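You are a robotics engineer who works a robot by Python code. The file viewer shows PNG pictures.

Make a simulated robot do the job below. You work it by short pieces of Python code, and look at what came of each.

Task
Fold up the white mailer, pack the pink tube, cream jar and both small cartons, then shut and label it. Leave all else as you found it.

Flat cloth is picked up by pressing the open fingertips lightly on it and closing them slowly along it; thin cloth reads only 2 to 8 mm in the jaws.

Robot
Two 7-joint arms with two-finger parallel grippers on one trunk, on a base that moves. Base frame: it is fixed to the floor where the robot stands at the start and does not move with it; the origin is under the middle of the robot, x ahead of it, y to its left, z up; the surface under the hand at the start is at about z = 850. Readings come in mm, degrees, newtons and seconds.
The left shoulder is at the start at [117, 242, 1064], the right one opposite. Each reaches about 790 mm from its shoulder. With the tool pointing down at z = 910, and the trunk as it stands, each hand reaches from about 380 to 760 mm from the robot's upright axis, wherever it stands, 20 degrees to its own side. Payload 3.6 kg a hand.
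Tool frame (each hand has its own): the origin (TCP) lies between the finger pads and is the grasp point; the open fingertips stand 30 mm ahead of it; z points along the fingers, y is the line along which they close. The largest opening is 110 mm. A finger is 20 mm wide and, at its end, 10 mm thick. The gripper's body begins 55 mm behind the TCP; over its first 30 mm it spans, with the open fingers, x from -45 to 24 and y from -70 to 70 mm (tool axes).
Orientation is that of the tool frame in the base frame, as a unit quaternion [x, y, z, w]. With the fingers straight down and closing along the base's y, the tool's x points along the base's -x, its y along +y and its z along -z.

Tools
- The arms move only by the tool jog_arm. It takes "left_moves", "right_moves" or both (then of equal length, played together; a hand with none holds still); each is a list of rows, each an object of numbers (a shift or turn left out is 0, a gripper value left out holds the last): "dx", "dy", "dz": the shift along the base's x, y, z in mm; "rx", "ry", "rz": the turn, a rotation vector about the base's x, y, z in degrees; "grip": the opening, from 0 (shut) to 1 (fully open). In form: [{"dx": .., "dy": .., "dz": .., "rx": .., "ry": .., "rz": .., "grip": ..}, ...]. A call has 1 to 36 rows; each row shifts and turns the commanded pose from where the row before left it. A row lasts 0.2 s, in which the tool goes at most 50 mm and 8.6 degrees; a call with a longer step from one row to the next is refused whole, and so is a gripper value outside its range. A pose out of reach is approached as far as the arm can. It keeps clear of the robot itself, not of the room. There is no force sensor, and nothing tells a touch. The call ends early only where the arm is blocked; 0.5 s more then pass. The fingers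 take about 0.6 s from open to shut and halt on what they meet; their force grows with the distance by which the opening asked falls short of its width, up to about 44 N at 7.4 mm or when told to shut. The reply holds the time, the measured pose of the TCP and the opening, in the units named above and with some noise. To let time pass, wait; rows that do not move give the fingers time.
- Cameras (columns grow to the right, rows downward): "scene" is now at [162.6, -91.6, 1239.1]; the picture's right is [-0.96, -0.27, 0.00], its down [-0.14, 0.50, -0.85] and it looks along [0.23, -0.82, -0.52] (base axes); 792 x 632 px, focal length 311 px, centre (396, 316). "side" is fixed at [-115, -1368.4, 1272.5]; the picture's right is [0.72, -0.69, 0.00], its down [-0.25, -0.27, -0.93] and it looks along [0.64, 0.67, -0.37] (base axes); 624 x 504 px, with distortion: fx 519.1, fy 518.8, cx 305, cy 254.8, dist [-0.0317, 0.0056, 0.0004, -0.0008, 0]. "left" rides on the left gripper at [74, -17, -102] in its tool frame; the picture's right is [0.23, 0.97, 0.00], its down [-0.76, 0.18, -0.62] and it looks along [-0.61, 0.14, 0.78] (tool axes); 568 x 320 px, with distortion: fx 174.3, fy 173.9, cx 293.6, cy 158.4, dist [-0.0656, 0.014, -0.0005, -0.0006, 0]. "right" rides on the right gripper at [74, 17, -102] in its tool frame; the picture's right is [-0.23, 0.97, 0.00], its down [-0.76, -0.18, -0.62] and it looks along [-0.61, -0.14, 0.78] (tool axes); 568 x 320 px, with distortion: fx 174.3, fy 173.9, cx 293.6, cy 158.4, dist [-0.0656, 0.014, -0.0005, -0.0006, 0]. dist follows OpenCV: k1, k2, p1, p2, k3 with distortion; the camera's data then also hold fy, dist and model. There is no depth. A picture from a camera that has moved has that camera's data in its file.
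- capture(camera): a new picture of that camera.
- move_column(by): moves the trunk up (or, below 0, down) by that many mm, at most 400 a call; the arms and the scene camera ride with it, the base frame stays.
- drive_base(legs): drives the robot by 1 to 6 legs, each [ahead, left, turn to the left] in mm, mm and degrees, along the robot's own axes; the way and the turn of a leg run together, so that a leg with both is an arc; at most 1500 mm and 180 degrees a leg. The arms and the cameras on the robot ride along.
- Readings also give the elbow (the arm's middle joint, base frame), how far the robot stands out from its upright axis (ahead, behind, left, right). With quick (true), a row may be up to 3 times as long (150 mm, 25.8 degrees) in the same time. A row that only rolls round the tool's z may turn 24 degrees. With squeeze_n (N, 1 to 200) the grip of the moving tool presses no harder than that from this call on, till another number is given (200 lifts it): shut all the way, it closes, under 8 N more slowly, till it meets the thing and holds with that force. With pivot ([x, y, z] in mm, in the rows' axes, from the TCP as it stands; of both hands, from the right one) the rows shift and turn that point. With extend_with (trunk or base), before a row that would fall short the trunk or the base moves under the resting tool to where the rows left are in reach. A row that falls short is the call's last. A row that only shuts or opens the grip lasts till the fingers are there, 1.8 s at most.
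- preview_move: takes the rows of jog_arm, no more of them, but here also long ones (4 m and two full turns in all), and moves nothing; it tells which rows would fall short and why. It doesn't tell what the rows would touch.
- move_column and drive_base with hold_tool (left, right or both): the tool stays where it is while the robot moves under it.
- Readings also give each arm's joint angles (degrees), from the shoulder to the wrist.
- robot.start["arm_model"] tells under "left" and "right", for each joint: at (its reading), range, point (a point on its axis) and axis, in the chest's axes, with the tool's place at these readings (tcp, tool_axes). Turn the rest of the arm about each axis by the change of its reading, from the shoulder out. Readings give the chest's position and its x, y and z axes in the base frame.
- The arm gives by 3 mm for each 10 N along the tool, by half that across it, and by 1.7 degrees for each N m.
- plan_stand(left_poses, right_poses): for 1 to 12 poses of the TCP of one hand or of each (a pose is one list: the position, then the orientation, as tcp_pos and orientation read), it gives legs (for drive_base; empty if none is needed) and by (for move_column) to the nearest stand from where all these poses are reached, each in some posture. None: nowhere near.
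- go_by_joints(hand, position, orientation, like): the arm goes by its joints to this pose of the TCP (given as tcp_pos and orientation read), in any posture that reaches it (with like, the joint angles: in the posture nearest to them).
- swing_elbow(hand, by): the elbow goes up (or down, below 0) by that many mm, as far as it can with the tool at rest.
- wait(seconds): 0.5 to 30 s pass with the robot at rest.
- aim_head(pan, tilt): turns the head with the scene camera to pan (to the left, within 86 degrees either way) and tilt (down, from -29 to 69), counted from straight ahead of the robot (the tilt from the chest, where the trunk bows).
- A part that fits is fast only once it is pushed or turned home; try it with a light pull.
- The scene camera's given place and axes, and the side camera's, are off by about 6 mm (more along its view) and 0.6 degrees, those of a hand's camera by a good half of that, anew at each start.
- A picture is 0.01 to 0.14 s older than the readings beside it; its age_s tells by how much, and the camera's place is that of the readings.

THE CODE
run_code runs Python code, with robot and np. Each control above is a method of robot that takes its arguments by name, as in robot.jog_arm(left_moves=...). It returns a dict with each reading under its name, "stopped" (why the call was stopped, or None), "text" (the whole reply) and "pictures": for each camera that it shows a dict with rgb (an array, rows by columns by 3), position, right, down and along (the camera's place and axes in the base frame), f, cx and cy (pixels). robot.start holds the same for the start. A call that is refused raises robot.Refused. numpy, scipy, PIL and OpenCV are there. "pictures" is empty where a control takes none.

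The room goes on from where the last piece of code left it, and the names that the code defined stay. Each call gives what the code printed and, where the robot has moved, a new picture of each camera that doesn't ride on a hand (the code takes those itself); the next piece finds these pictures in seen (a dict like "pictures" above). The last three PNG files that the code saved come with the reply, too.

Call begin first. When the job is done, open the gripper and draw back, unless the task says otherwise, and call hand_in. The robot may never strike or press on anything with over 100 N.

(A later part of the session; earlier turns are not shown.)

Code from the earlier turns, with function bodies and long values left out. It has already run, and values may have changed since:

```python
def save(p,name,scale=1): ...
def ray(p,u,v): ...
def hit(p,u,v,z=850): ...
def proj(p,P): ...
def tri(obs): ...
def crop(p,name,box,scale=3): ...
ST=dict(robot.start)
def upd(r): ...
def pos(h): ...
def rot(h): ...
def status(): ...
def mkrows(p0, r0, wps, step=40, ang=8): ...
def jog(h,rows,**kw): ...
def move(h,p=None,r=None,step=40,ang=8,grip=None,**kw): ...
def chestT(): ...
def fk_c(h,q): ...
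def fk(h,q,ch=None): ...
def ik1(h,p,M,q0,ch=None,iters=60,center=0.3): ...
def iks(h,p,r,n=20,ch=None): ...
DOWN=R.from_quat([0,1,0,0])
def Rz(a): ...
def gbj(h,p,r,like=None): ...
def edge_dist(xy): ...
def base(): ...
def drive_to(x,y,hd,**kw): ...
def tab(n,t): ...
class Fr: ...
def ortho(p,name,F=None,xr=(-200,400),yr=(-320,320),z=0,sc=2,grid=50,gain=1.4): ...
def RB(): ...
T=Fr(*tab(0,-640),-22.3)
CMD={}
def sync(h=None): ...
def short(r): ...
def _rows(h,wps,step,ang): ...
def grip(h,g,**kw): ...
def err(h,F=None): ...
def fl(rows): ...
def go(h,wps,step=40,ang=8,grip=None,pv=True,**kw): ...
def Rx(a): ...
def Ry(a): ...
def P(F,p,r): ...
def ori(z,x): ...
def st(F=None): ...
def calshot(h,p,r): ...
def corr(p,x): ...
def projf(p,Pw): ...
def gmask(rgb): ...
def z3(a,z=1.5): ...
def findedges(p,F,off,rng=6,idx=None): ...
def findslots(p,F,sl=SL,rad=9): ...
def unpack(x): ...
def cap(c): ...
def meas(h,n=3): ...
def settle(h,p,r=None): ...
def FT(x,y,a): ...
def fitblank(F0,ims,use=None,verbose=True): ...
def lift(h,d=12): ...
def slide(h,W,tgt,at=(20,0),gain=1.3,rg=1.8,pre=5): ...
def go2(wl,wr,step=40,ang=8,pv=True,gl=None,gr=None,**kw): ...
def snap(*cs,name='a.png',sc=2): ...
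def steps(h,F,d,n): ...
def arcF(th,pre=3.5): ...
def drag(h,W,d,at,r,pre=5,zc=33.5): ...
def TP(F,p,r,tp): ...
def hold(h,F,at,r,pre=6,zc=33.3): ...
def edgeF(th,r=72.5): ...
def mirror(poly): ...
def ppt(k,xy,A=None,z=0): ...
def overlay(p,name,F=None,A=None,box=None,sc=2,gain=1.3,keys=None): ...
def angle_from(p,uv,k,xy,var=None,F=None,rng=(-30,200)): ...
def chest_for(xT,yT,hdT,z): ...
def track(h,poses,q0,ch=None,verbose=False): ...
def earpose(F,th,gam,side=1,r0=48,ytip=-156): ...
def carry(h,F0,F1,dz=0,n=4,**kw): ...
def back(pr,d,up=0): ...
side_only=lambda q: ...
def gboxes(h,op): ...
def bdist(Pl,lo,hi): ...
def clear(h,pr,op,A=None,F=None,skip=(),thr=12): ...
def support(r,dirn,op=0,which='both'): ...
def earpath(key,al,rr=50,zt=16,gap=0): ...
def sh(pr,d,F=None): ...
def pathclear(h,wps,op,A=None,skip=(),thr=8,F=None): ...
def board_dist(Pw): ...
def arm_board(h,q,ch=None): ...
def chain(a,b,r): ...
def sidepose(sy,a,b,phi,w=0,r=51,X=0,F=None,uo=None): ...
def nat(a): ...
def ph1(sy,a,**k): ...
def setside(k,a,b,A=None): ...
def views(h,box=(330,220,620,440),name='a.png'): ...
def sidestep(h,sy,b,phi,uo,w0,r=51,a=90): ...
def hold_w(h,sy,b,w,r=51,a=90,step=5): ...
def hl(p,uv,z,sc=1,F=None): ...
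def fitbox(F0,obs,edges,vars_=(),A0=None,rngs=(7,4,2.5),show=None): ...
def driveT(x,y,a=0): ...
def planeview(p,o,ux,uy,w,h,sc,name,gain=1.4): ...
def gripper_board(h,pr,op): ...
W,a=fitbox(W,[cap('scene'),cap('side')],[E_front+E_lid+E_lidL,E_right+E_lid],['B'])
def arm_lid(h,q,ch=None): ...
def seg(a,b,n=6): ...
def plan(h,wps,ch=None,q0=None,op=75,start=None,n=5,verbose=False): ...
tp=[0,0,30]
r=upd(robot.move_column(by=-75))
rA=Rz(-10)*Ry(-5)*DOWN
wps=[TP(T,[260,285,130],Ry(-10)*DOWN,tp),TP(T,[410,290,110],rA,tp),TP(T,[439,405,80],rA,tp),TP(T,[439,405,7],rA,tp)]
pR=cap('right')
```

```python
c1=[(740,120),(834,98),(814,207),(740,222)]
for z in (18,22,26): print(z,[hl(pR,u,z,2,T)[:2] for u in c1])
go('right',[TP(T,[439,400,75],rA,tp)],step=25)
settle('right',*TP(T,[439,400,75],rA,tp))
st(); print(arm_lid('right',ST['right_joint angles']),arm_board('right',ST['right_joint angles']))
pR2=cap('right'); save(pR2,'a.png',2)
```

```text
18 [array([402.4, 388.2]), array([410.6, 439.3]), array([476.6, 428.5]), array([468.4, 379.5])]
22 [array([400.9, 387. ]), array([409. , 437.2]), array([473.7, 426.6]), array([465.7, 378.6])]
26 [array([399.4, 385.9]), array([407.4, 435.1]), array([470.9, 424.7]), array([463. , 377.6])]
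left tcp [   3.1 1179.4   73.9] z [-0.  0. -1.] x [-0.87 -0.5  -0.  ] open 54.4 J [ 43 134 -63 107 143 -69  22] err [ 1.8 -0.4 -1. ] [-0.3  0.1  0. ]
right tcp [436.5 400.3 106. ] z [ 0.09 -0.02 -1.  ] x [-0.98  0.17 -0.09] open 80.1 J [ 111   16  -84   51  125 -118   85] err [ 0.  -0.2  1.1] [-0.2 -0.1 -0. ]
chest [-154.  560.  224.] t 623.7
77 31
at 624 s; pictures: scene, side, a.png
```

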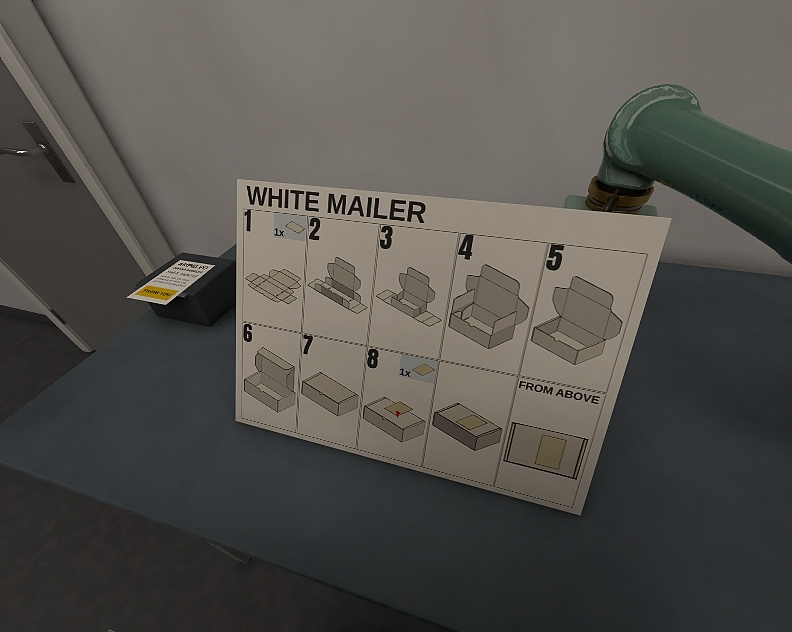

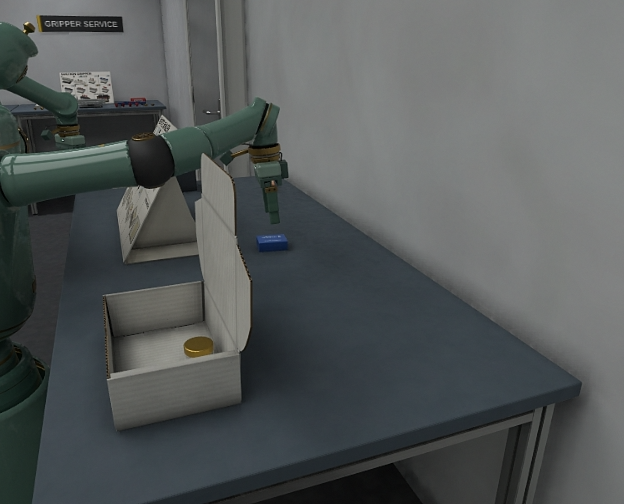

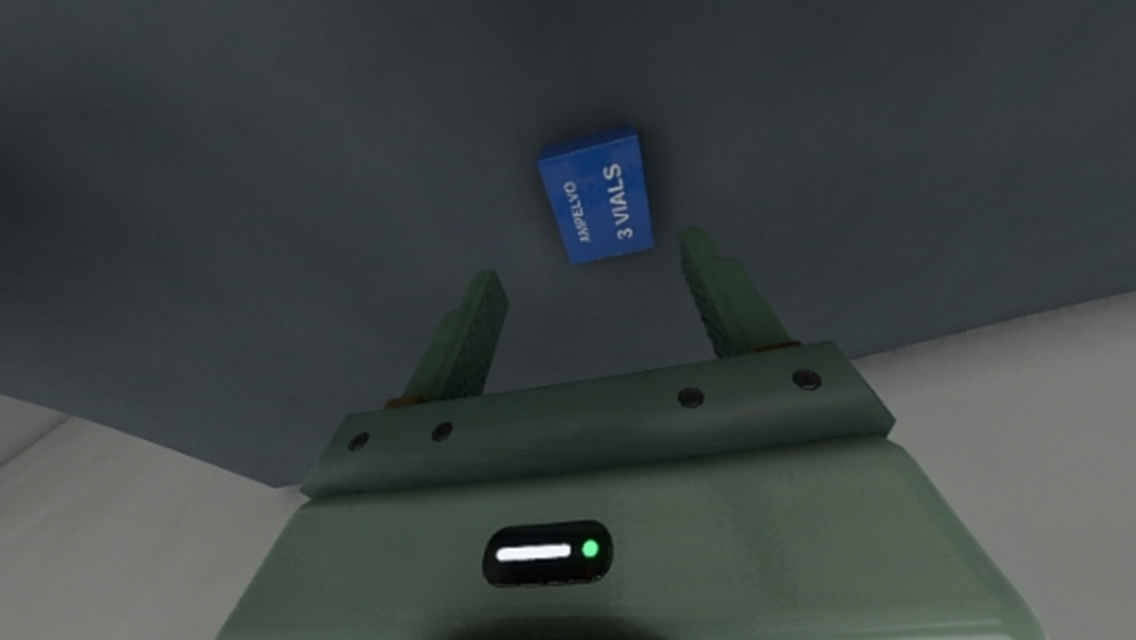

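```python
c2=[(538,161),(637,134),(654,247),(573,265)]
C=[]
for a,b in zip(c1,c2):
    X,e=tri([(pR,a[0]/2-.25,a[1]/2-.25),(pR2,b[0]/2-.25,b[1]/2-.25)]); C.append(T.l(X)); print(T.l(X).round(1),np.round(e,1))
C=np.array(C); print(C.mean(0), np.degrees(np.arctan2(*((C[2]+C[3]-C[0]-C[1])[[1,0]]))))
```

```text
[404.8 389.   14.8] [1.1 1.1]
[412.8 440.7  15.3] [1. 1.]
[479.6 429.7  15.9] [1.2 1.2]
[468.9 379.2  19.7] [1.3 1.3]
[441.51707578 409.65688319  16.40368001] -8.999163858311613
at 624 s; pictures: none, as the robot has not moved
```

```python
rA=Rz(-9.5)*Ry(-5)*DOWN
go('right',[TP(T,[440,408,35],rA,tp)],step=15)
settle('right',*TP(T,[440,408,28],rA,tp))
pR3=cap('right'); save(pR3,'b.png',2)
print(arm_board('right',ST['right_joint angles']))
go('right',[TP(T,[440,408,4.5],rA,tp)],step=8)
st(); print(arm_board('right',ST['right_joint angles']))
pR4=cap('right'); save(pR4,'a.png',2)
```

```text
25
left tcp [   3.1 1179.3   73.9] z [-0.  0. -1.] x [-0.87 -0.49 -0.  ] open 54.4 J [ 43 134 -63 107 143 -69  22] err [ 1.8 -0.5 -1. ] [-0.3  0.1 -0.1]
right tcp [437.1 408.3  33.8] z [ 0.09 -0.01 -1.  ] x [-0.98  0.16 -0.09] open 80.1 J [ 103   16  -84   54  116 -109   82] err [-0.4 -0.1 -0.6] [ 0.  -0.1 -0. ]
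chest [-154.  560.  224.] t 626.2
24
at 626 s; pictures: scene, side, b.png, a.png
```

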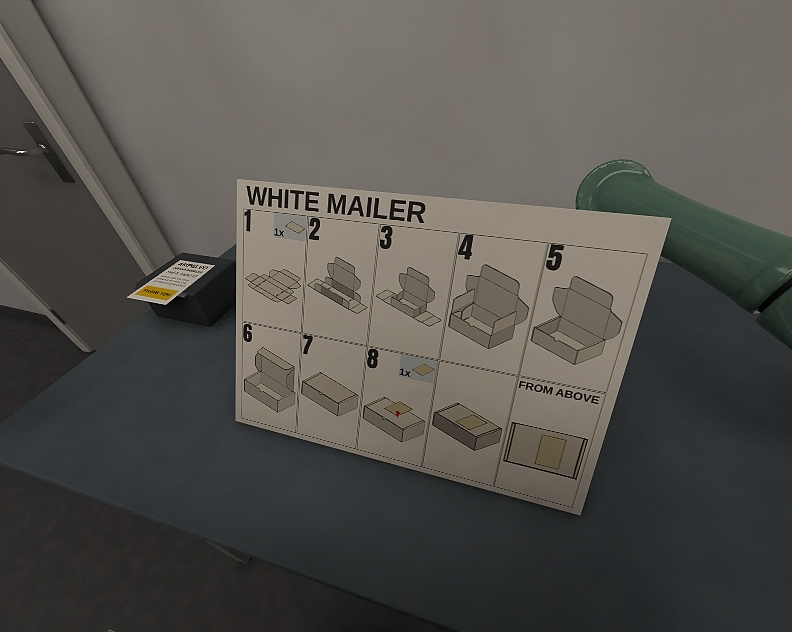

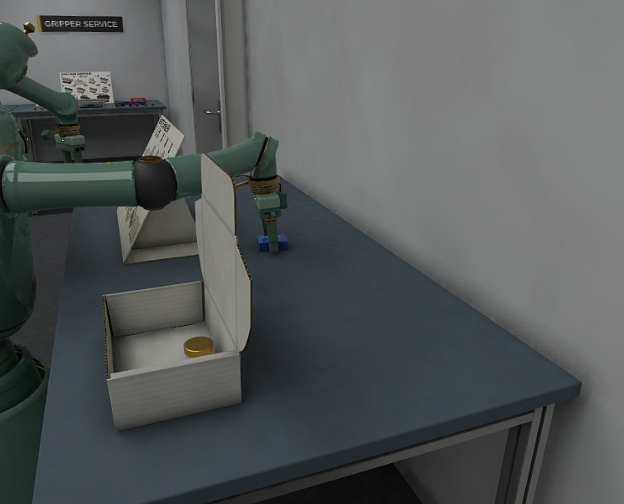

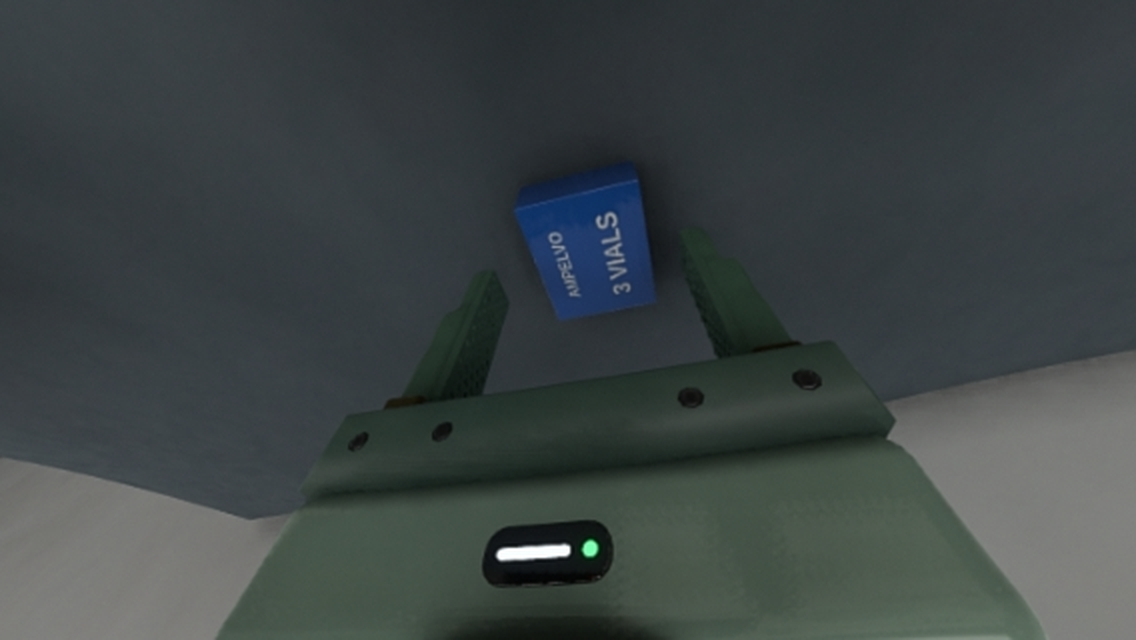

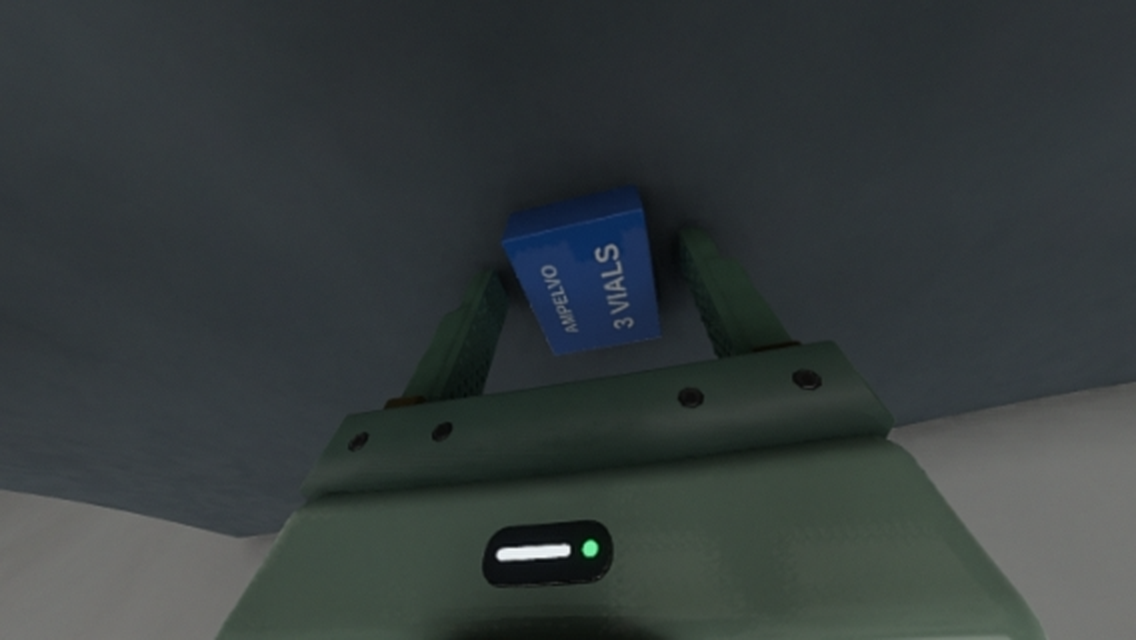

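```python
print(grip('right',0,squeeze_n=12))
go('right',[TP(T,[440,408,40],rA,tp)],step=12)
print(ST['right_opening'])
pR5=cap('right'); save(pR5,'a.png',2)
go('right',[TP(T,[435,380,70],rA,tp),TP(T,[410,290,110],rA,tp),TP(T,[260,285,130],Ry(-8)*DOWN,tp),TP(T,[150,275,130],Ry(-5)*DOWN,tp)],step=30)
st()
```

```text
51.1
51.4
left tcp [   3.2 1179.2   73.9] z [ 0.  0. -1.] x [-0.87 -0.49 -0.  ] open 54.4 J [ 43 134 -63 107 143 -69  22] err [ 1.9 -0.6 -1. ] [-0.2  0.1 -0.2]
right tcp [149.6 273.9 158.8] z [ 0.09  0.   -1.  ] x [-1.   -0.   -0.09] open 51.4 J [ 128   70  -86  132  153 -126  108] err [ 2.2 -1.1 -1.1] [0.  0.1 0. ]
chest [-154.  560.  224.] t 633.5
at 633 s; pictures: scene, side, a.png
```

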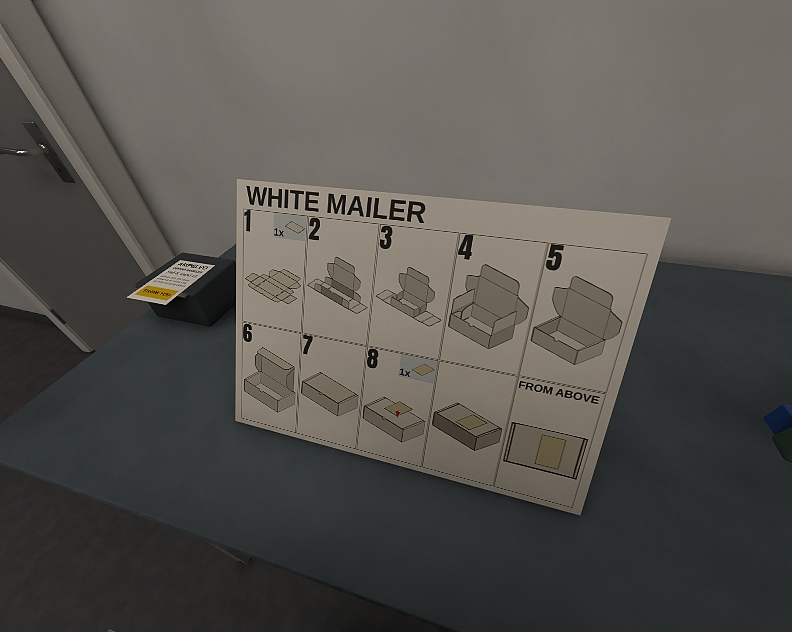

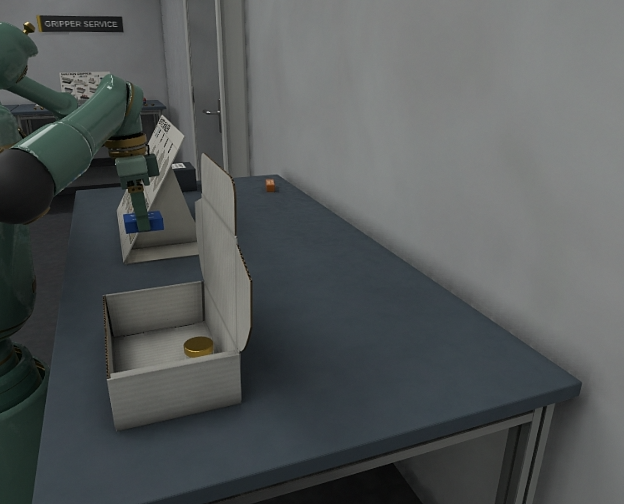

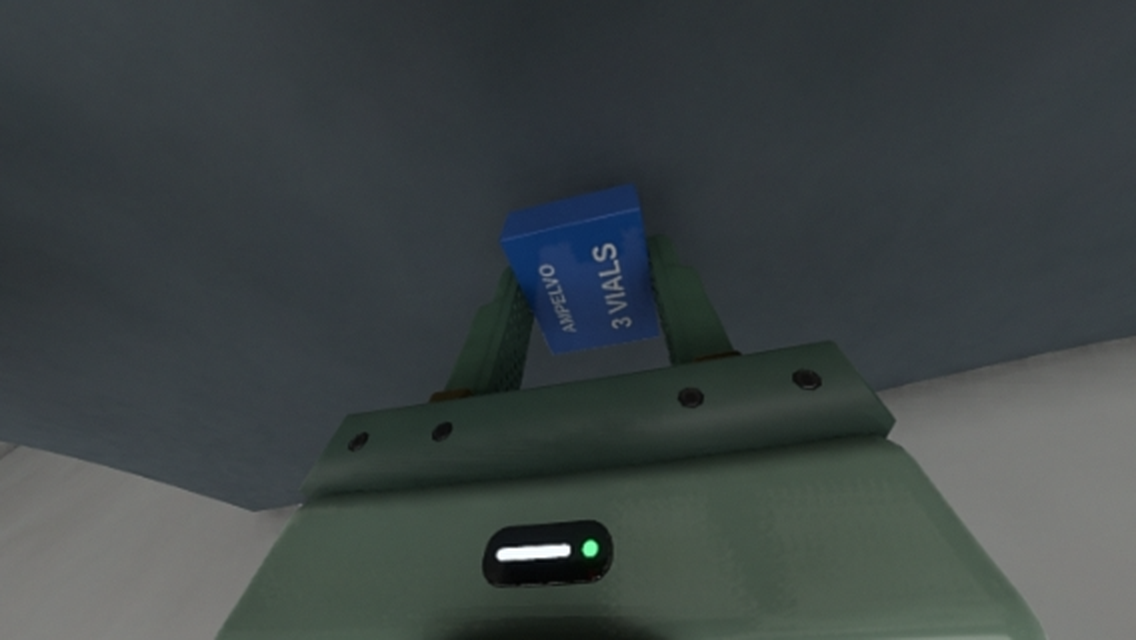

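```python
upd(robot.aim_head(pan=-55,tilt=35))
r5=Ry(-5)*DOWN
wps=[TP(W,[10,56,125],r5,tp),TP(W,[25,56,60],r5,tp),TP(W,[25,56,7.5],r5,tp)]
print(plan('right',wps,op=62,verbose=True))
print(pathclear('right',wps,62,thr=14))
ps=cap('scene'); overlay(ps,'a.png',sc=1.5)
```

```text
[ 131.   79.  -90.  128.  153. -130.   98.] 11 [-56.  18. 257.]
[ 124.   86.  -83.  123.  153. -135.   90.] 11 [-87.  10. 239.]
[ 114.   90.  -74.  116.  151. -138.   79.] 13 [-110.    7.  231.]
[ 104.   93.  -65.  107.  148. -137.   67.] 16 [-124.    6.  231.]
[  95.   94.  -60.  107.  143. -131.   62.] 21 [-127.    6.  233.]
[  88.   94.  -56.  107.  139. -125.   58.] 25 [-129.    6.  234.]
[  82.   95.  -54.  108.  135. -119.   55.] 29 [-130.    6.  235.]
[  78.   95.  -53.  108.  131. -114.   52.] 33 [-129.    6.  236.]
[  74.   95.  -52.  108.  129. -110.   50.] 35 [-131.    6.  237.]
[  71.   96.  -52.  108.  127. -106.   48.] 36 [-132.    6.  239.]
[  68.   96.  -52.  109.  124. -102.   46.] 35 [-132.    6.  240.]
[ 66.  96. -52. 109. 122. -99.  45.] 35 [-132.    6.  240.]
(11, 148, (156, 'fA'), 1, array([ 66.,  96., -52., 109., 122., -99.,  45.]))
{('PL', 'tipA'): 14, ('IL', 'tipA'): 14, ('PL', 'fA'): 9, ('IL', 'fA'): 9, ('base', 'tipA'): 6, ('base', 'tipB'): 6}
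at 635 s; pictures: scene, side, a.png
```

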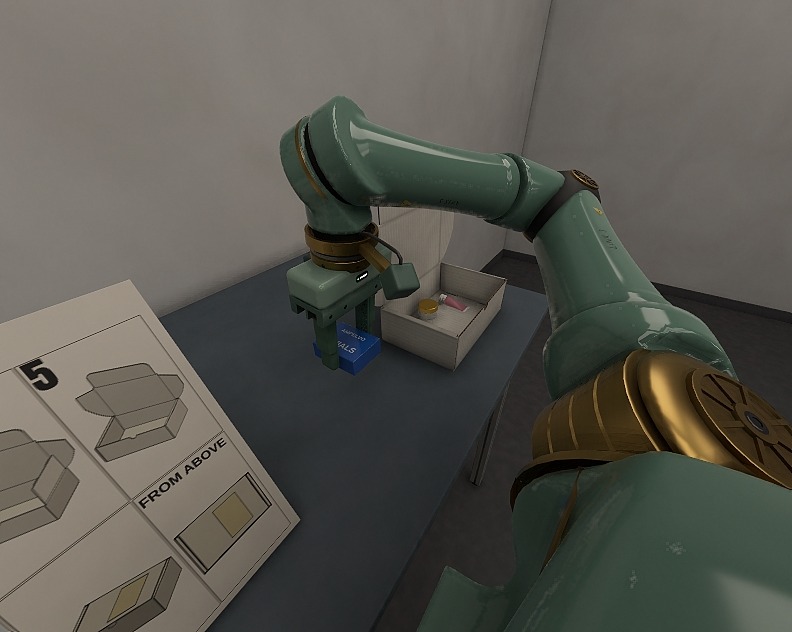

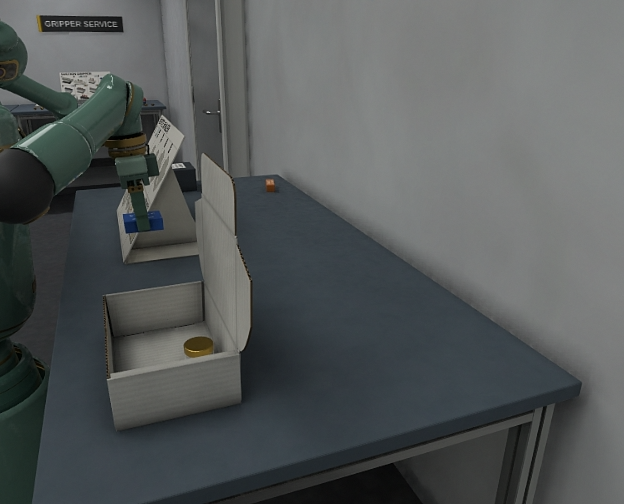

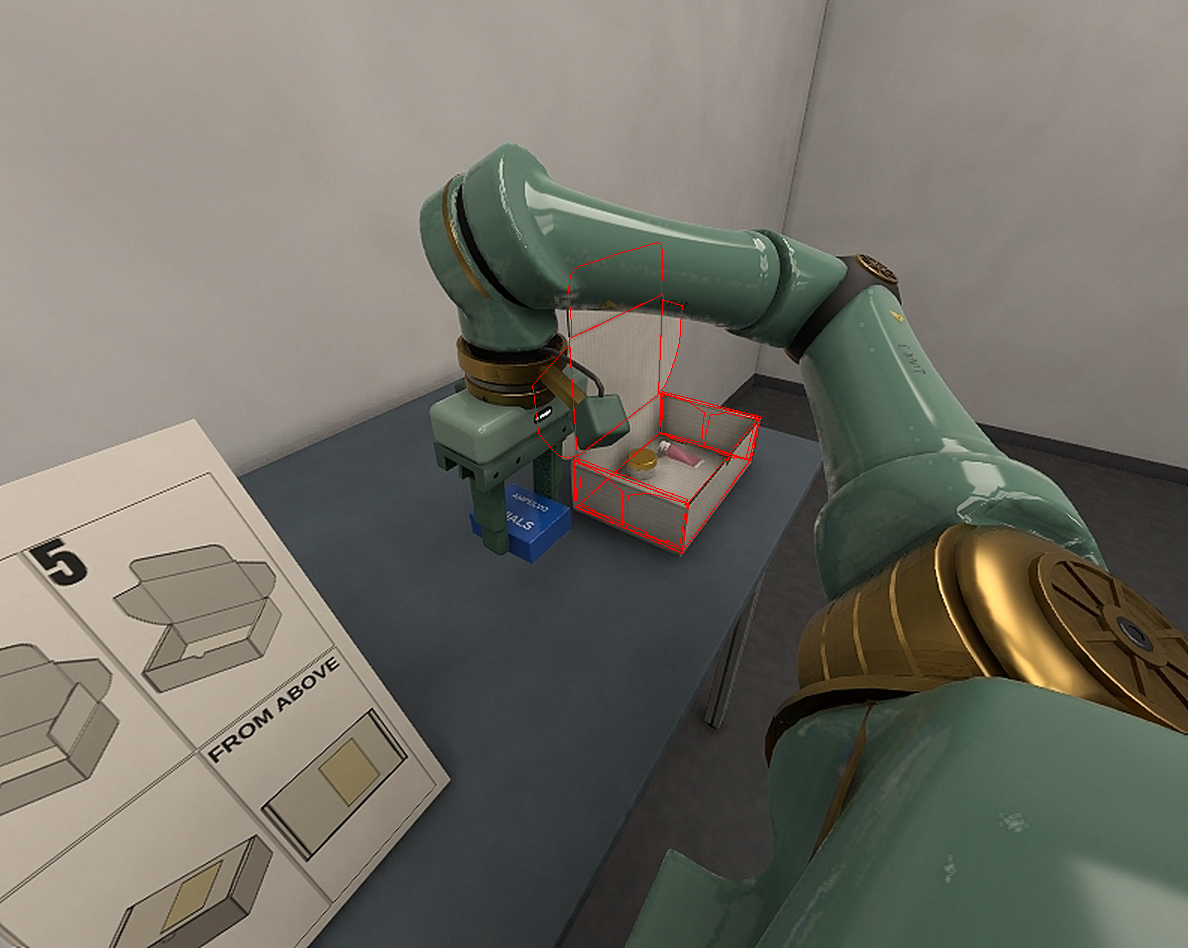

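```python
go('right',[TP(W,[0,200,125],r5,tp),TP(W,[10,56,120],r5,tp),TP(W,[25,55,85],r5,tp)],step=30)
settle('right',*TP(W,[25,55,75],r5,tp))
st(W)
pR=cap('right'); overlay(pR,'a.png',sc=2)
```

```text
left tcp [-151.7 1187.7   74.1] z [ 0.  0. -1.] x [-0.87 -0.5  -0.  ] open 54.4 J [ 43 134 -63 107 143 -69  22] err [ 1.7 -0.7 -0.8] [-0.3  0.  -0.1]
right tcp [ 22.   55.9 105. ] z [ 0.09 -0.   -1.  ] x [-1.    0.   -0.09] open 51.4 J [ 118   93  -88  107  135 -124   58] err [-0.4  0.9  0.1] [-0.2  0.1 -0.1]
chest [-306.  568.  224.] t 638.2
at 638 s; pictures: scene, side, a.png
```

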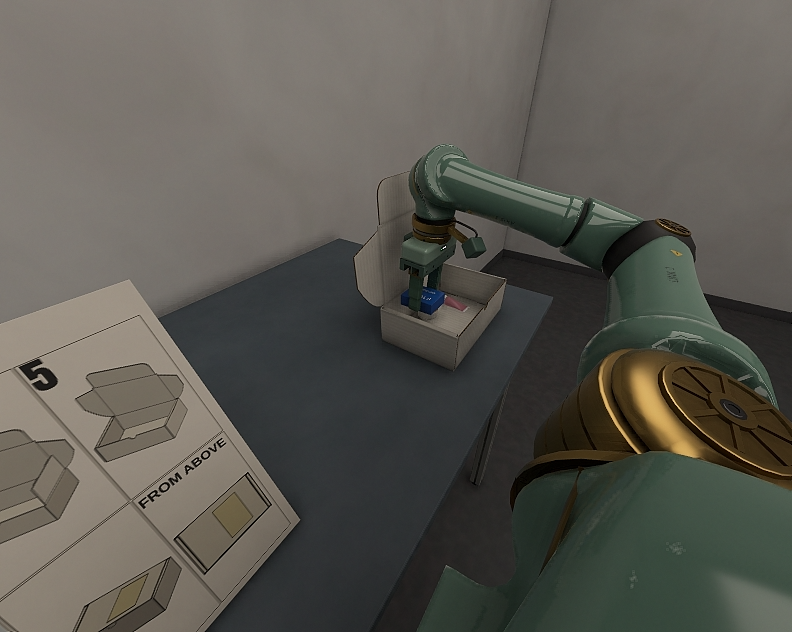

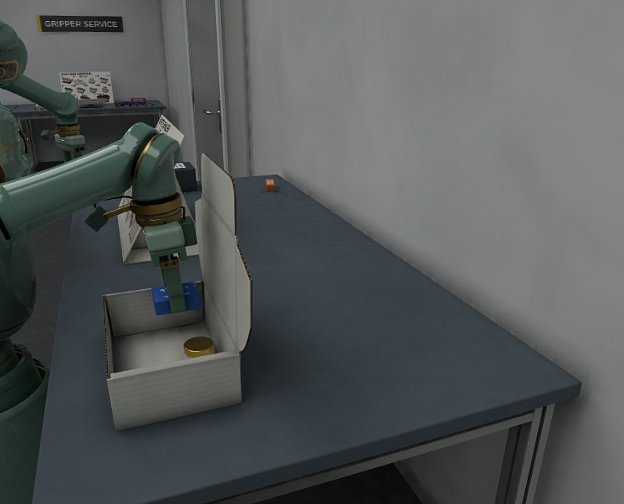

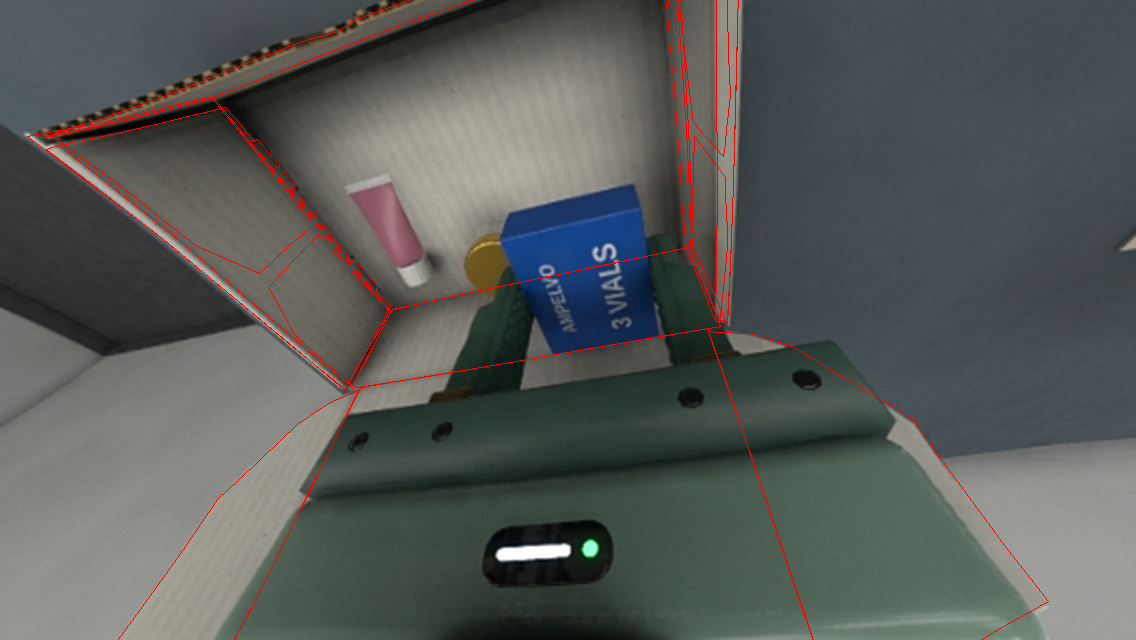

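```python
crop(pR,'b.png',(60,20,260,190),5)
go('right',[TP(W,[25,58,30],r5,tp)],step=15)
settle('right',*TP(W,[25,58,16],r5,tp))
go('right',[TP(W,[25,58,7],r5,tp)],step=4)
print(err('right',W))
print(grip('right',58/110))
go('right',[TP(W,[25,58,40],r5,tp),TP(W,[5,58,115],r5,tp)],step=20)
pR=cap('right'); save(pR,'a.png',2)
```

```text
(array([ 1.7, -2.1,  1.5]), array([0.2, 0.3, 0.2]))
58.4
at 643 s; pictures: scene, side, b.png, a.png
```

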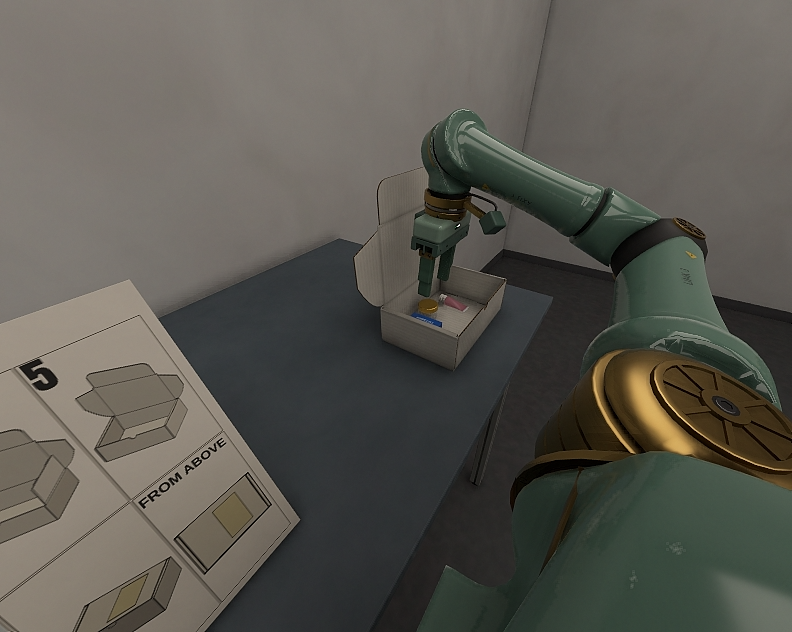

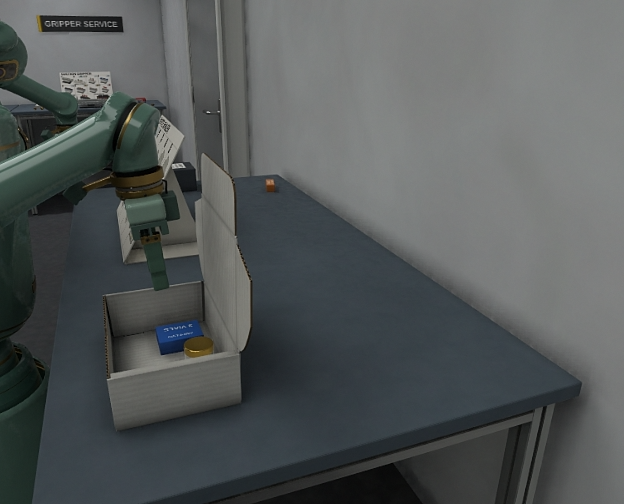

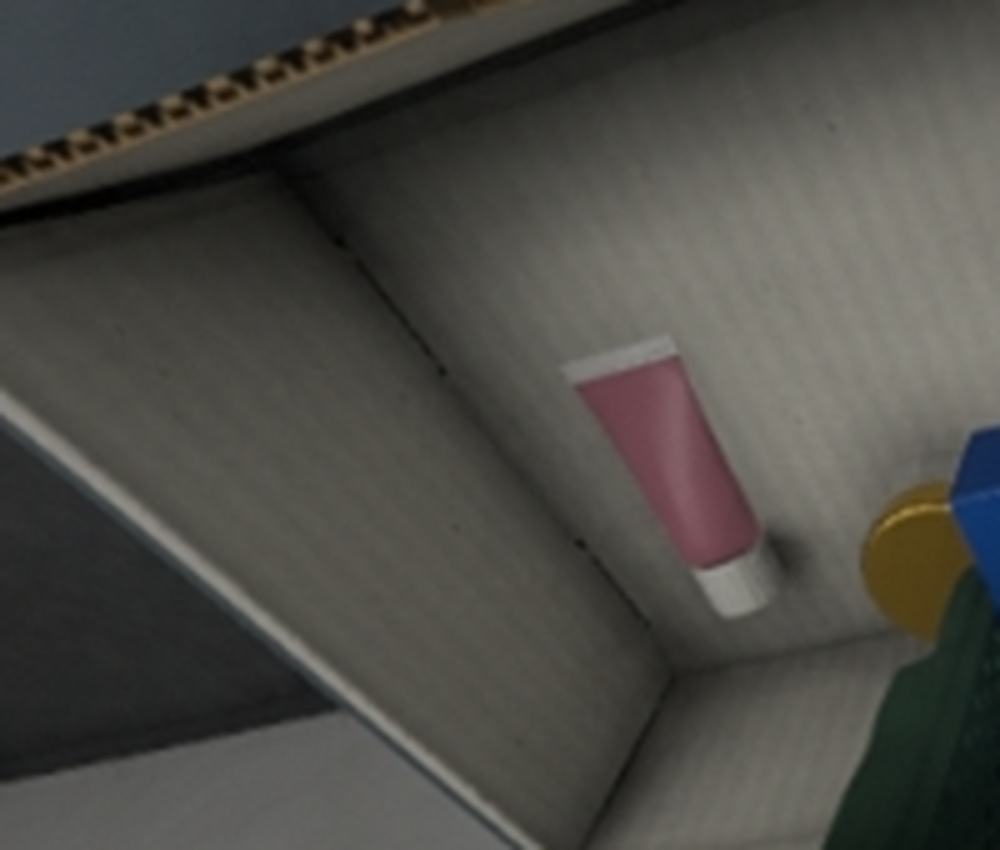

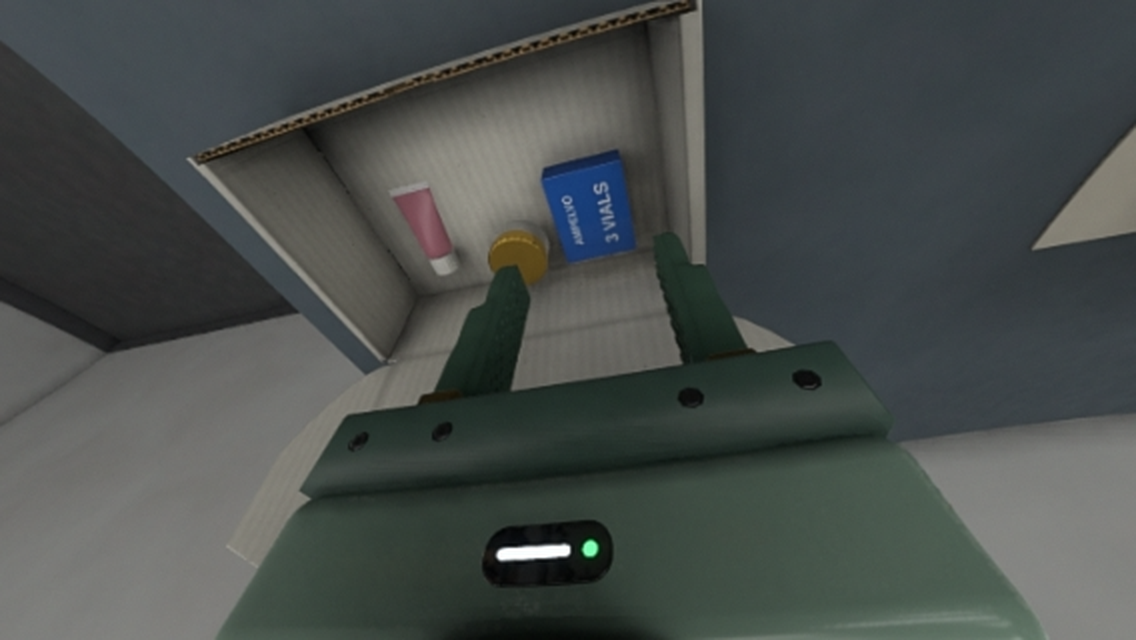

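```python
go('right',[TP(W,[-40,100,135],Ry(-10)*DOWN,tp)])
r=upd(robot.move_column(by=100)); short(r); sync(); st()
print({k:v for k,v in ST.items() if 'out' in k or 'stand' in k})
qA=[80,40,-75,90,115,-100,80]
for (x,y,hd) in [(-60,1400,-65),(-20,1430,-70),(20,1450,-75),(-100,1380,-55),(40,1420,-65)]:
  for z in (1100,1170):
    ch=chest_for(x,y,hd,z)
    for tl in (10,25):
        r_=Rz(-100)*Ry(-tl)*DOWN
        ps_=[TP(T,[603,935,zz],r_,tp) for zz in (120,60,6)]
        m,qs=track('left',ps_,qA,ch)
        el=[T.l(fk('left',q,ch)[2][3]).round() for q in qs]
        print((x,y,hd),z,tl,round(m),qs[-1].round(),el[-1])
```

```text
left tcp [   2.  1179.5  174.2] z [-0. -0. -1.] x [-0.87 -0.49  0.  ] open 54.4 J [ 32 129 -56 103 143 -72  27] err [0. 0. 0.] [0. 0. 0.]
right tcp [103.7  88.5 264. ] z [ 0.17  0.01 -0.99] x [-0.99  0.   -0.17] open 58.4 J [ 42 114 -22 118 141 -98  47] err [0. 0. 0.] [0. 0. 0.]
chest [-193.  559.  323.] t 645.8
{'stands out': [388.0, 306.0, 681.0, 602.0], 'left hand out of reach, approached as far as the arm can': 'row 1 (row 1: joint 2 at its end (1 is at the shoulder); short by 4.0 mm and 0.0 degrees)', "left joints allow a turn about the tool's z of": [260.0, -120.0], "right joints allow a turn about the tool's z of": [160.0, -260.0]}
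(-60, 1400, -65) 1100 10 19 [  91.   29.  -47.   31.   94. -110.   -5.] [ 444. 1209.  202.]
(-60, 1400, -65) 1100 25 49 [ 80.  42. -45.  53. 101. -96.  -5.] [ 478. 1276.  166.]
(-60, 1400, -65) 1170 10 -28 [  78.   21.  -12.   27.   57. -105.  -16.] [ 410. 1216.  234.]
(-60, 1400, -65) 1170 25 28 [ 76.  30. -36.  30.  89. -87. -23.] [ 435. 1249.  225.]
(-20, 1430, -70) 1100 10 41 [  90.   40.  -60.   47.  106. -107.    7.] [ 499. 1239.  196.]
(-20, 1430, -70) 1100 25 50 [ 78.  50. -50.  64. 104. -92.   3.] [ 524. 1297.  167.]
(-20, 1430, -70) 1170 10 15 [ 85.  25. -47.  17.  87. -95. -15.] [ 438. 1203.  259.]
(-20, 1430, -70) 1170 25 46 [ 69.  40. -42.  48.  94. -86.  -9.] [ 487. 1284.  207.]
(20, 1450, -75) 1100 10 40 [  89.   49.  -66.   61.  111. -105.   16.] [ 549. 1255.  200.]
(20, 1450, -75) 1100 25 49 [ 77.  58. -54.  75. 105. -87.  11.] [ 570. 1310.  176.]
(20, 1450, -75) 1170 10 43 [ 77.  39. -56.  45.  98. -98.   5.] [ 511. 1245.  233.]
(20, 1450, -75) 1170 25 58 [ 65.  49. -47.  62.  96. -82.   1.] [ 539. 1305.  207.]
(-100, 1380, -55) 1100 10 -54 [  99.   12.  -20.    8.   55. -100.  -23.] [ 381. 1210.  246.]
(-100, 1380, -55) 1100 25 -22 [  87.   15.   -5.   26.   60. -102.  -24.] [ 395. 1235.  187.]
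(-100, 1380, -55) 1170 10 -72 [ 89.  12. -24.   7.  54. -90. -27.] [ 364. 1228.  286.]
(-100, 1380, -55) 1170 25 -49 [ 77.  16. -10.  26.  59. -92. -29.] [ 378. 1260.  228.]
(40, 1420, -65) 1100 10 41 [  91.   36.  -68.   61.  110. -106.   20.] [ 563. 1257.  196.]
(40, 1420, -65) 1100 25 50 [ 81.  46. -58.  75. 102. -89.  15.] [ 585. 1311.  167.]
(40, 1420, -65) 1170 10 42 [ 80.  27. -59.  44.  97. -98.   7.] [ 520. 1248.  230.]
(40, 1420, -65) 1170 25 60 [ 69.  38. -52.  63.  93. -83.   4.] [ 549. 1307.  200.]
at 646 s; pictures: scene, side
```

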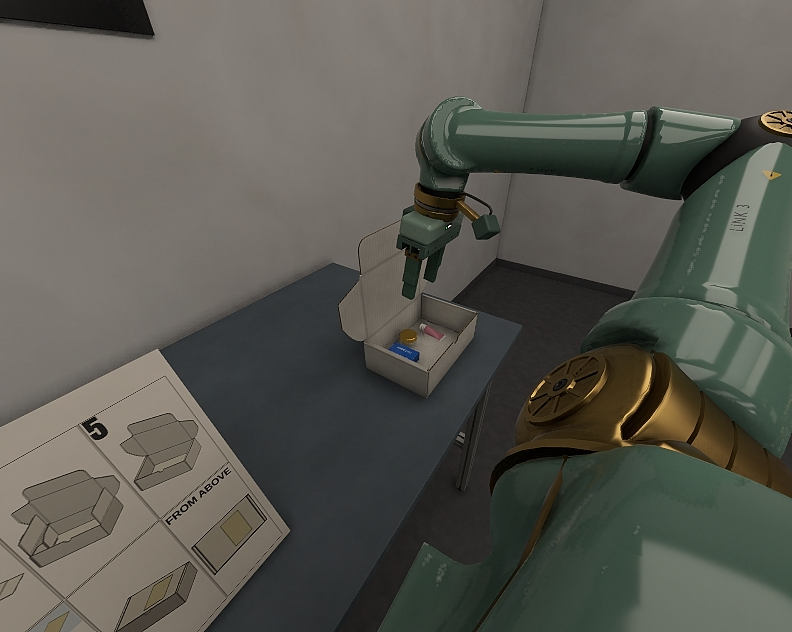

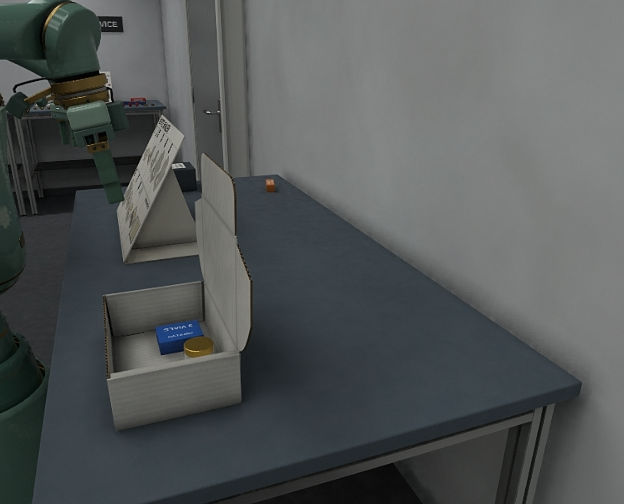

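```python
driveT(-420,560,0)
B_=RB()
go2([P(B_,[430,330,220],Ry(-15)*DOWN)],[P(B_,[400,-340,230],Ry(-15)*DOWN)])
st(B_)
upd(robot.aim_head(pan=45,tilt=65))
pB=cap('scene'); save(pB,'a.png',1.5)
```

```text
robot at T [-423.  558.] 0.3
left tcp [432.2 328.8 221.6] z [ 0.26  0.   -0.97] x [-0.97 -0.   -0.26] open 54.4 J [ -5 133  11 126 127 -60  60] err [ 2.2 -1.2  1.6] [0.1 0.  0.3]
right tcp [ 399.5 -339.   230.8] z [ 0.26 -0.   -0.97] x [-0.97  0.   -0.26] open 58.4 J [  1 118  15 130 126 -78  69] err [-0.5  1.   0.8] [-0.1  0.1 -0.1]
chest [ 60.  -0. 324.] t 649.9
at 652 s; pictures: scene, side, a.png
```

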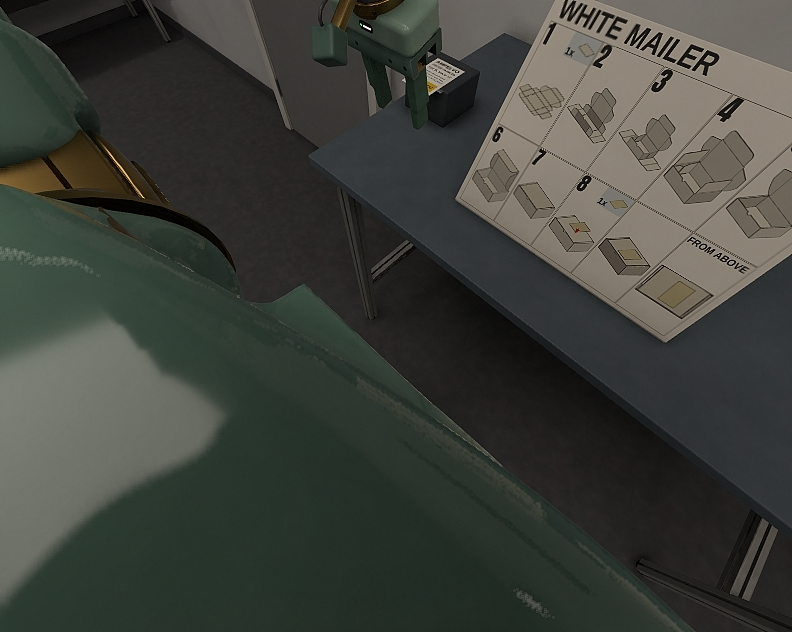

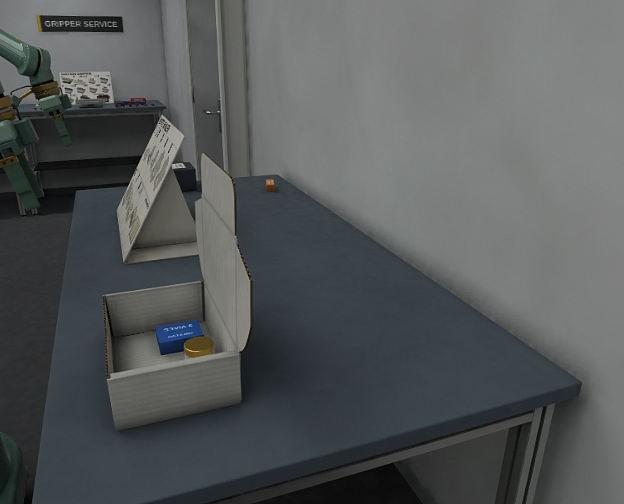

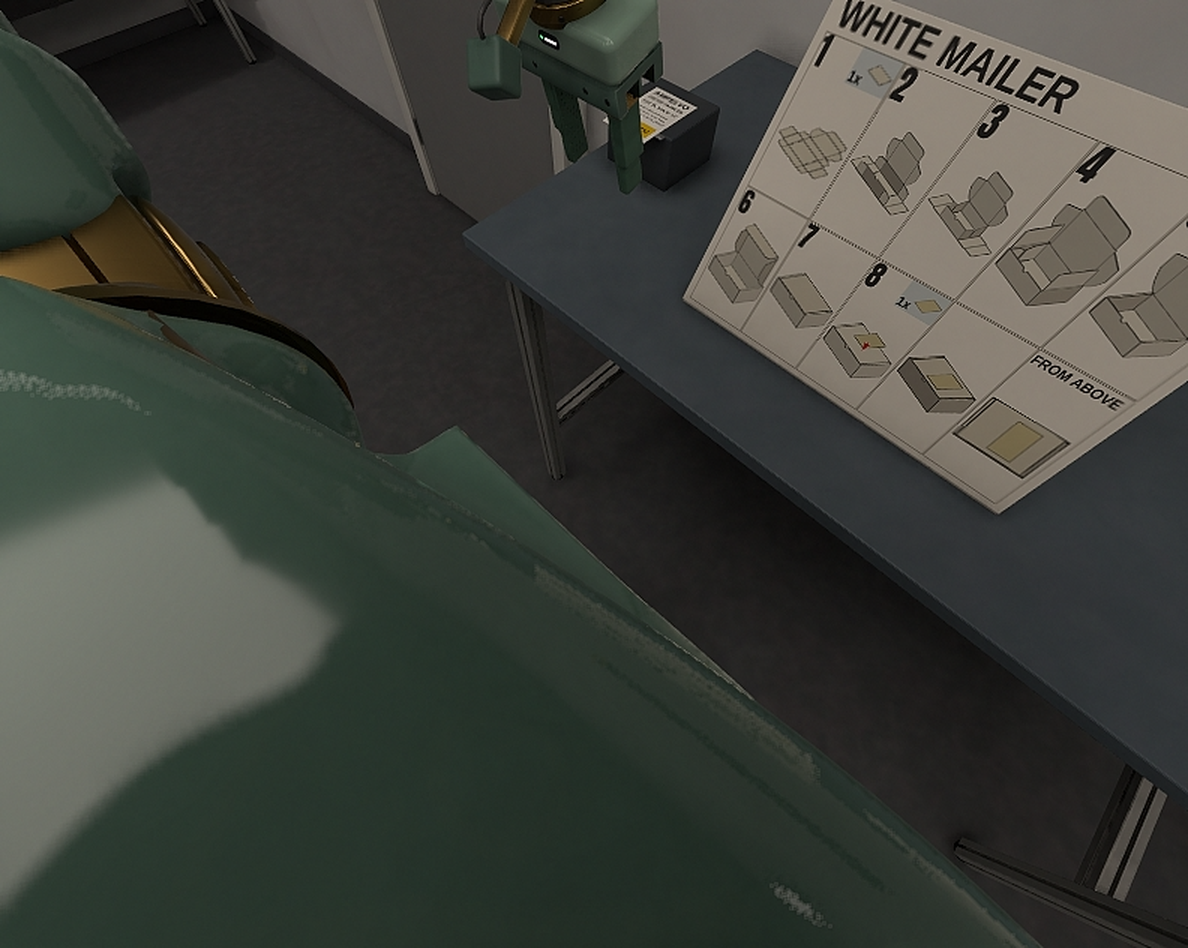

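```python
upd(robot.aim_head(pan=40,tilt=35))
driveT(-420,1500,-75)
print(ST['stands out']); st()
print(T.l(ST['left_elbow']).round(),T.l(ST['right_elbow']).round())
```

```text
robot at T [-411. 1496.] -74.8
[459.0, 279.0, 544.0, 592.0]
left tcp [  18.6 1169.3  221. ] z [ 0.07 -0.25 -0.97] x [-0.26  0.93 -0.26] open 54.4 J [ -5 133  11 126 127 -59  60] err [0. 0. 0.] [0. 0. 0.]
right tcp [-634.  1020.7  231. ] z [ 0.07 -0.25 -0.97] x [-0.26  0.93 -0.26] open 58.4 J [  1 118  15 130 126 -78  69] err [0. 0. 0.] [0. 0. 0.]
chest [-398. 1442.  324.] t 662.2
[  81. 1470.  525.] [-874. 1241.  469.]
at 662 s; pictures: scene, side
```

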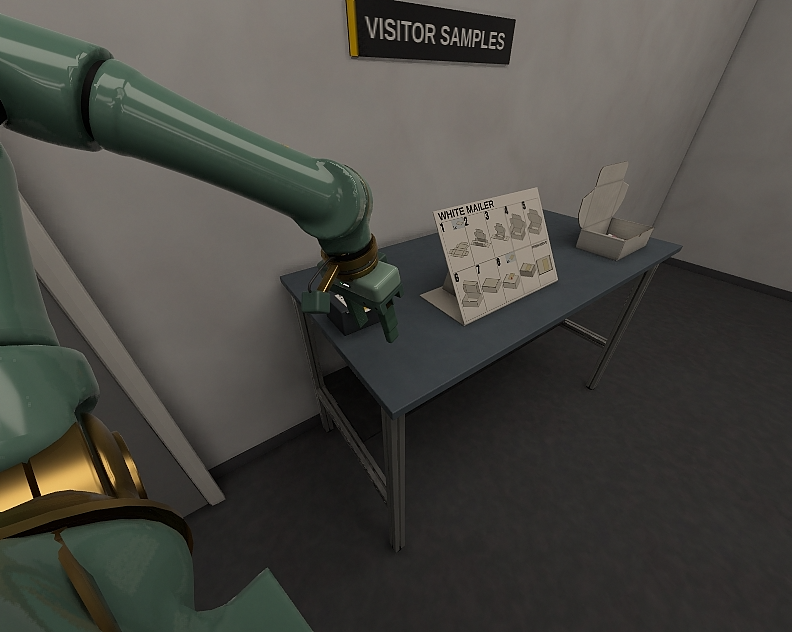

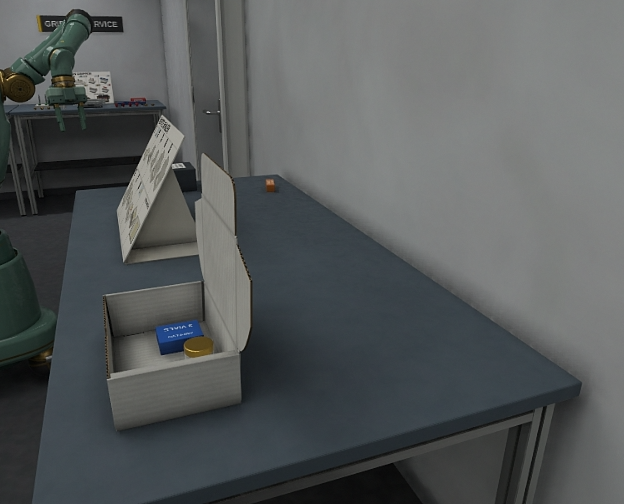

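```python
pd=cap('side')
for z in (150,220,280): print(T.l(hit(pd,57,322,z)).round())
t0=ST['clock']
driveT(0,1475,-75); print(ST['clock']-t0)
st()
print(T.l(ST['left_elbow']).round(),T.l(ST['right_elbow']).round())
pL=cap('left'); save(pL,'a.png',2)
```

```text
[-184. 1619. -700.]
[-166. 1476. -630.]
[-151. 1353. -570.]
robot at T [   4. 1481.] -75.3
2.599999999999909
left tcp [ 430.1 1145.9  222. ] z [ 0.07 -0.25 -0.97] x [-0.26  0.93 -0.26] open 54.4 J [ -5 133  11 126 127 -59  60] err [0. 0. 0.] [0. 0. 0.]
right tcp [-221.4 1001.6  230.7] z [ 0.06 -0.25 -0.97] x [-0.25  0.93 -0.26] open 58.4 J [  1 118  15 130 126 -78  69] err [0. 0. 0.] [0. 0. 0.]
chest [  18. 1421.  324.] t 664.8
[ 495. 1448.  527.] [-462. 1225.  470.]
at 665 s; pictures: scene, side, a.png
```

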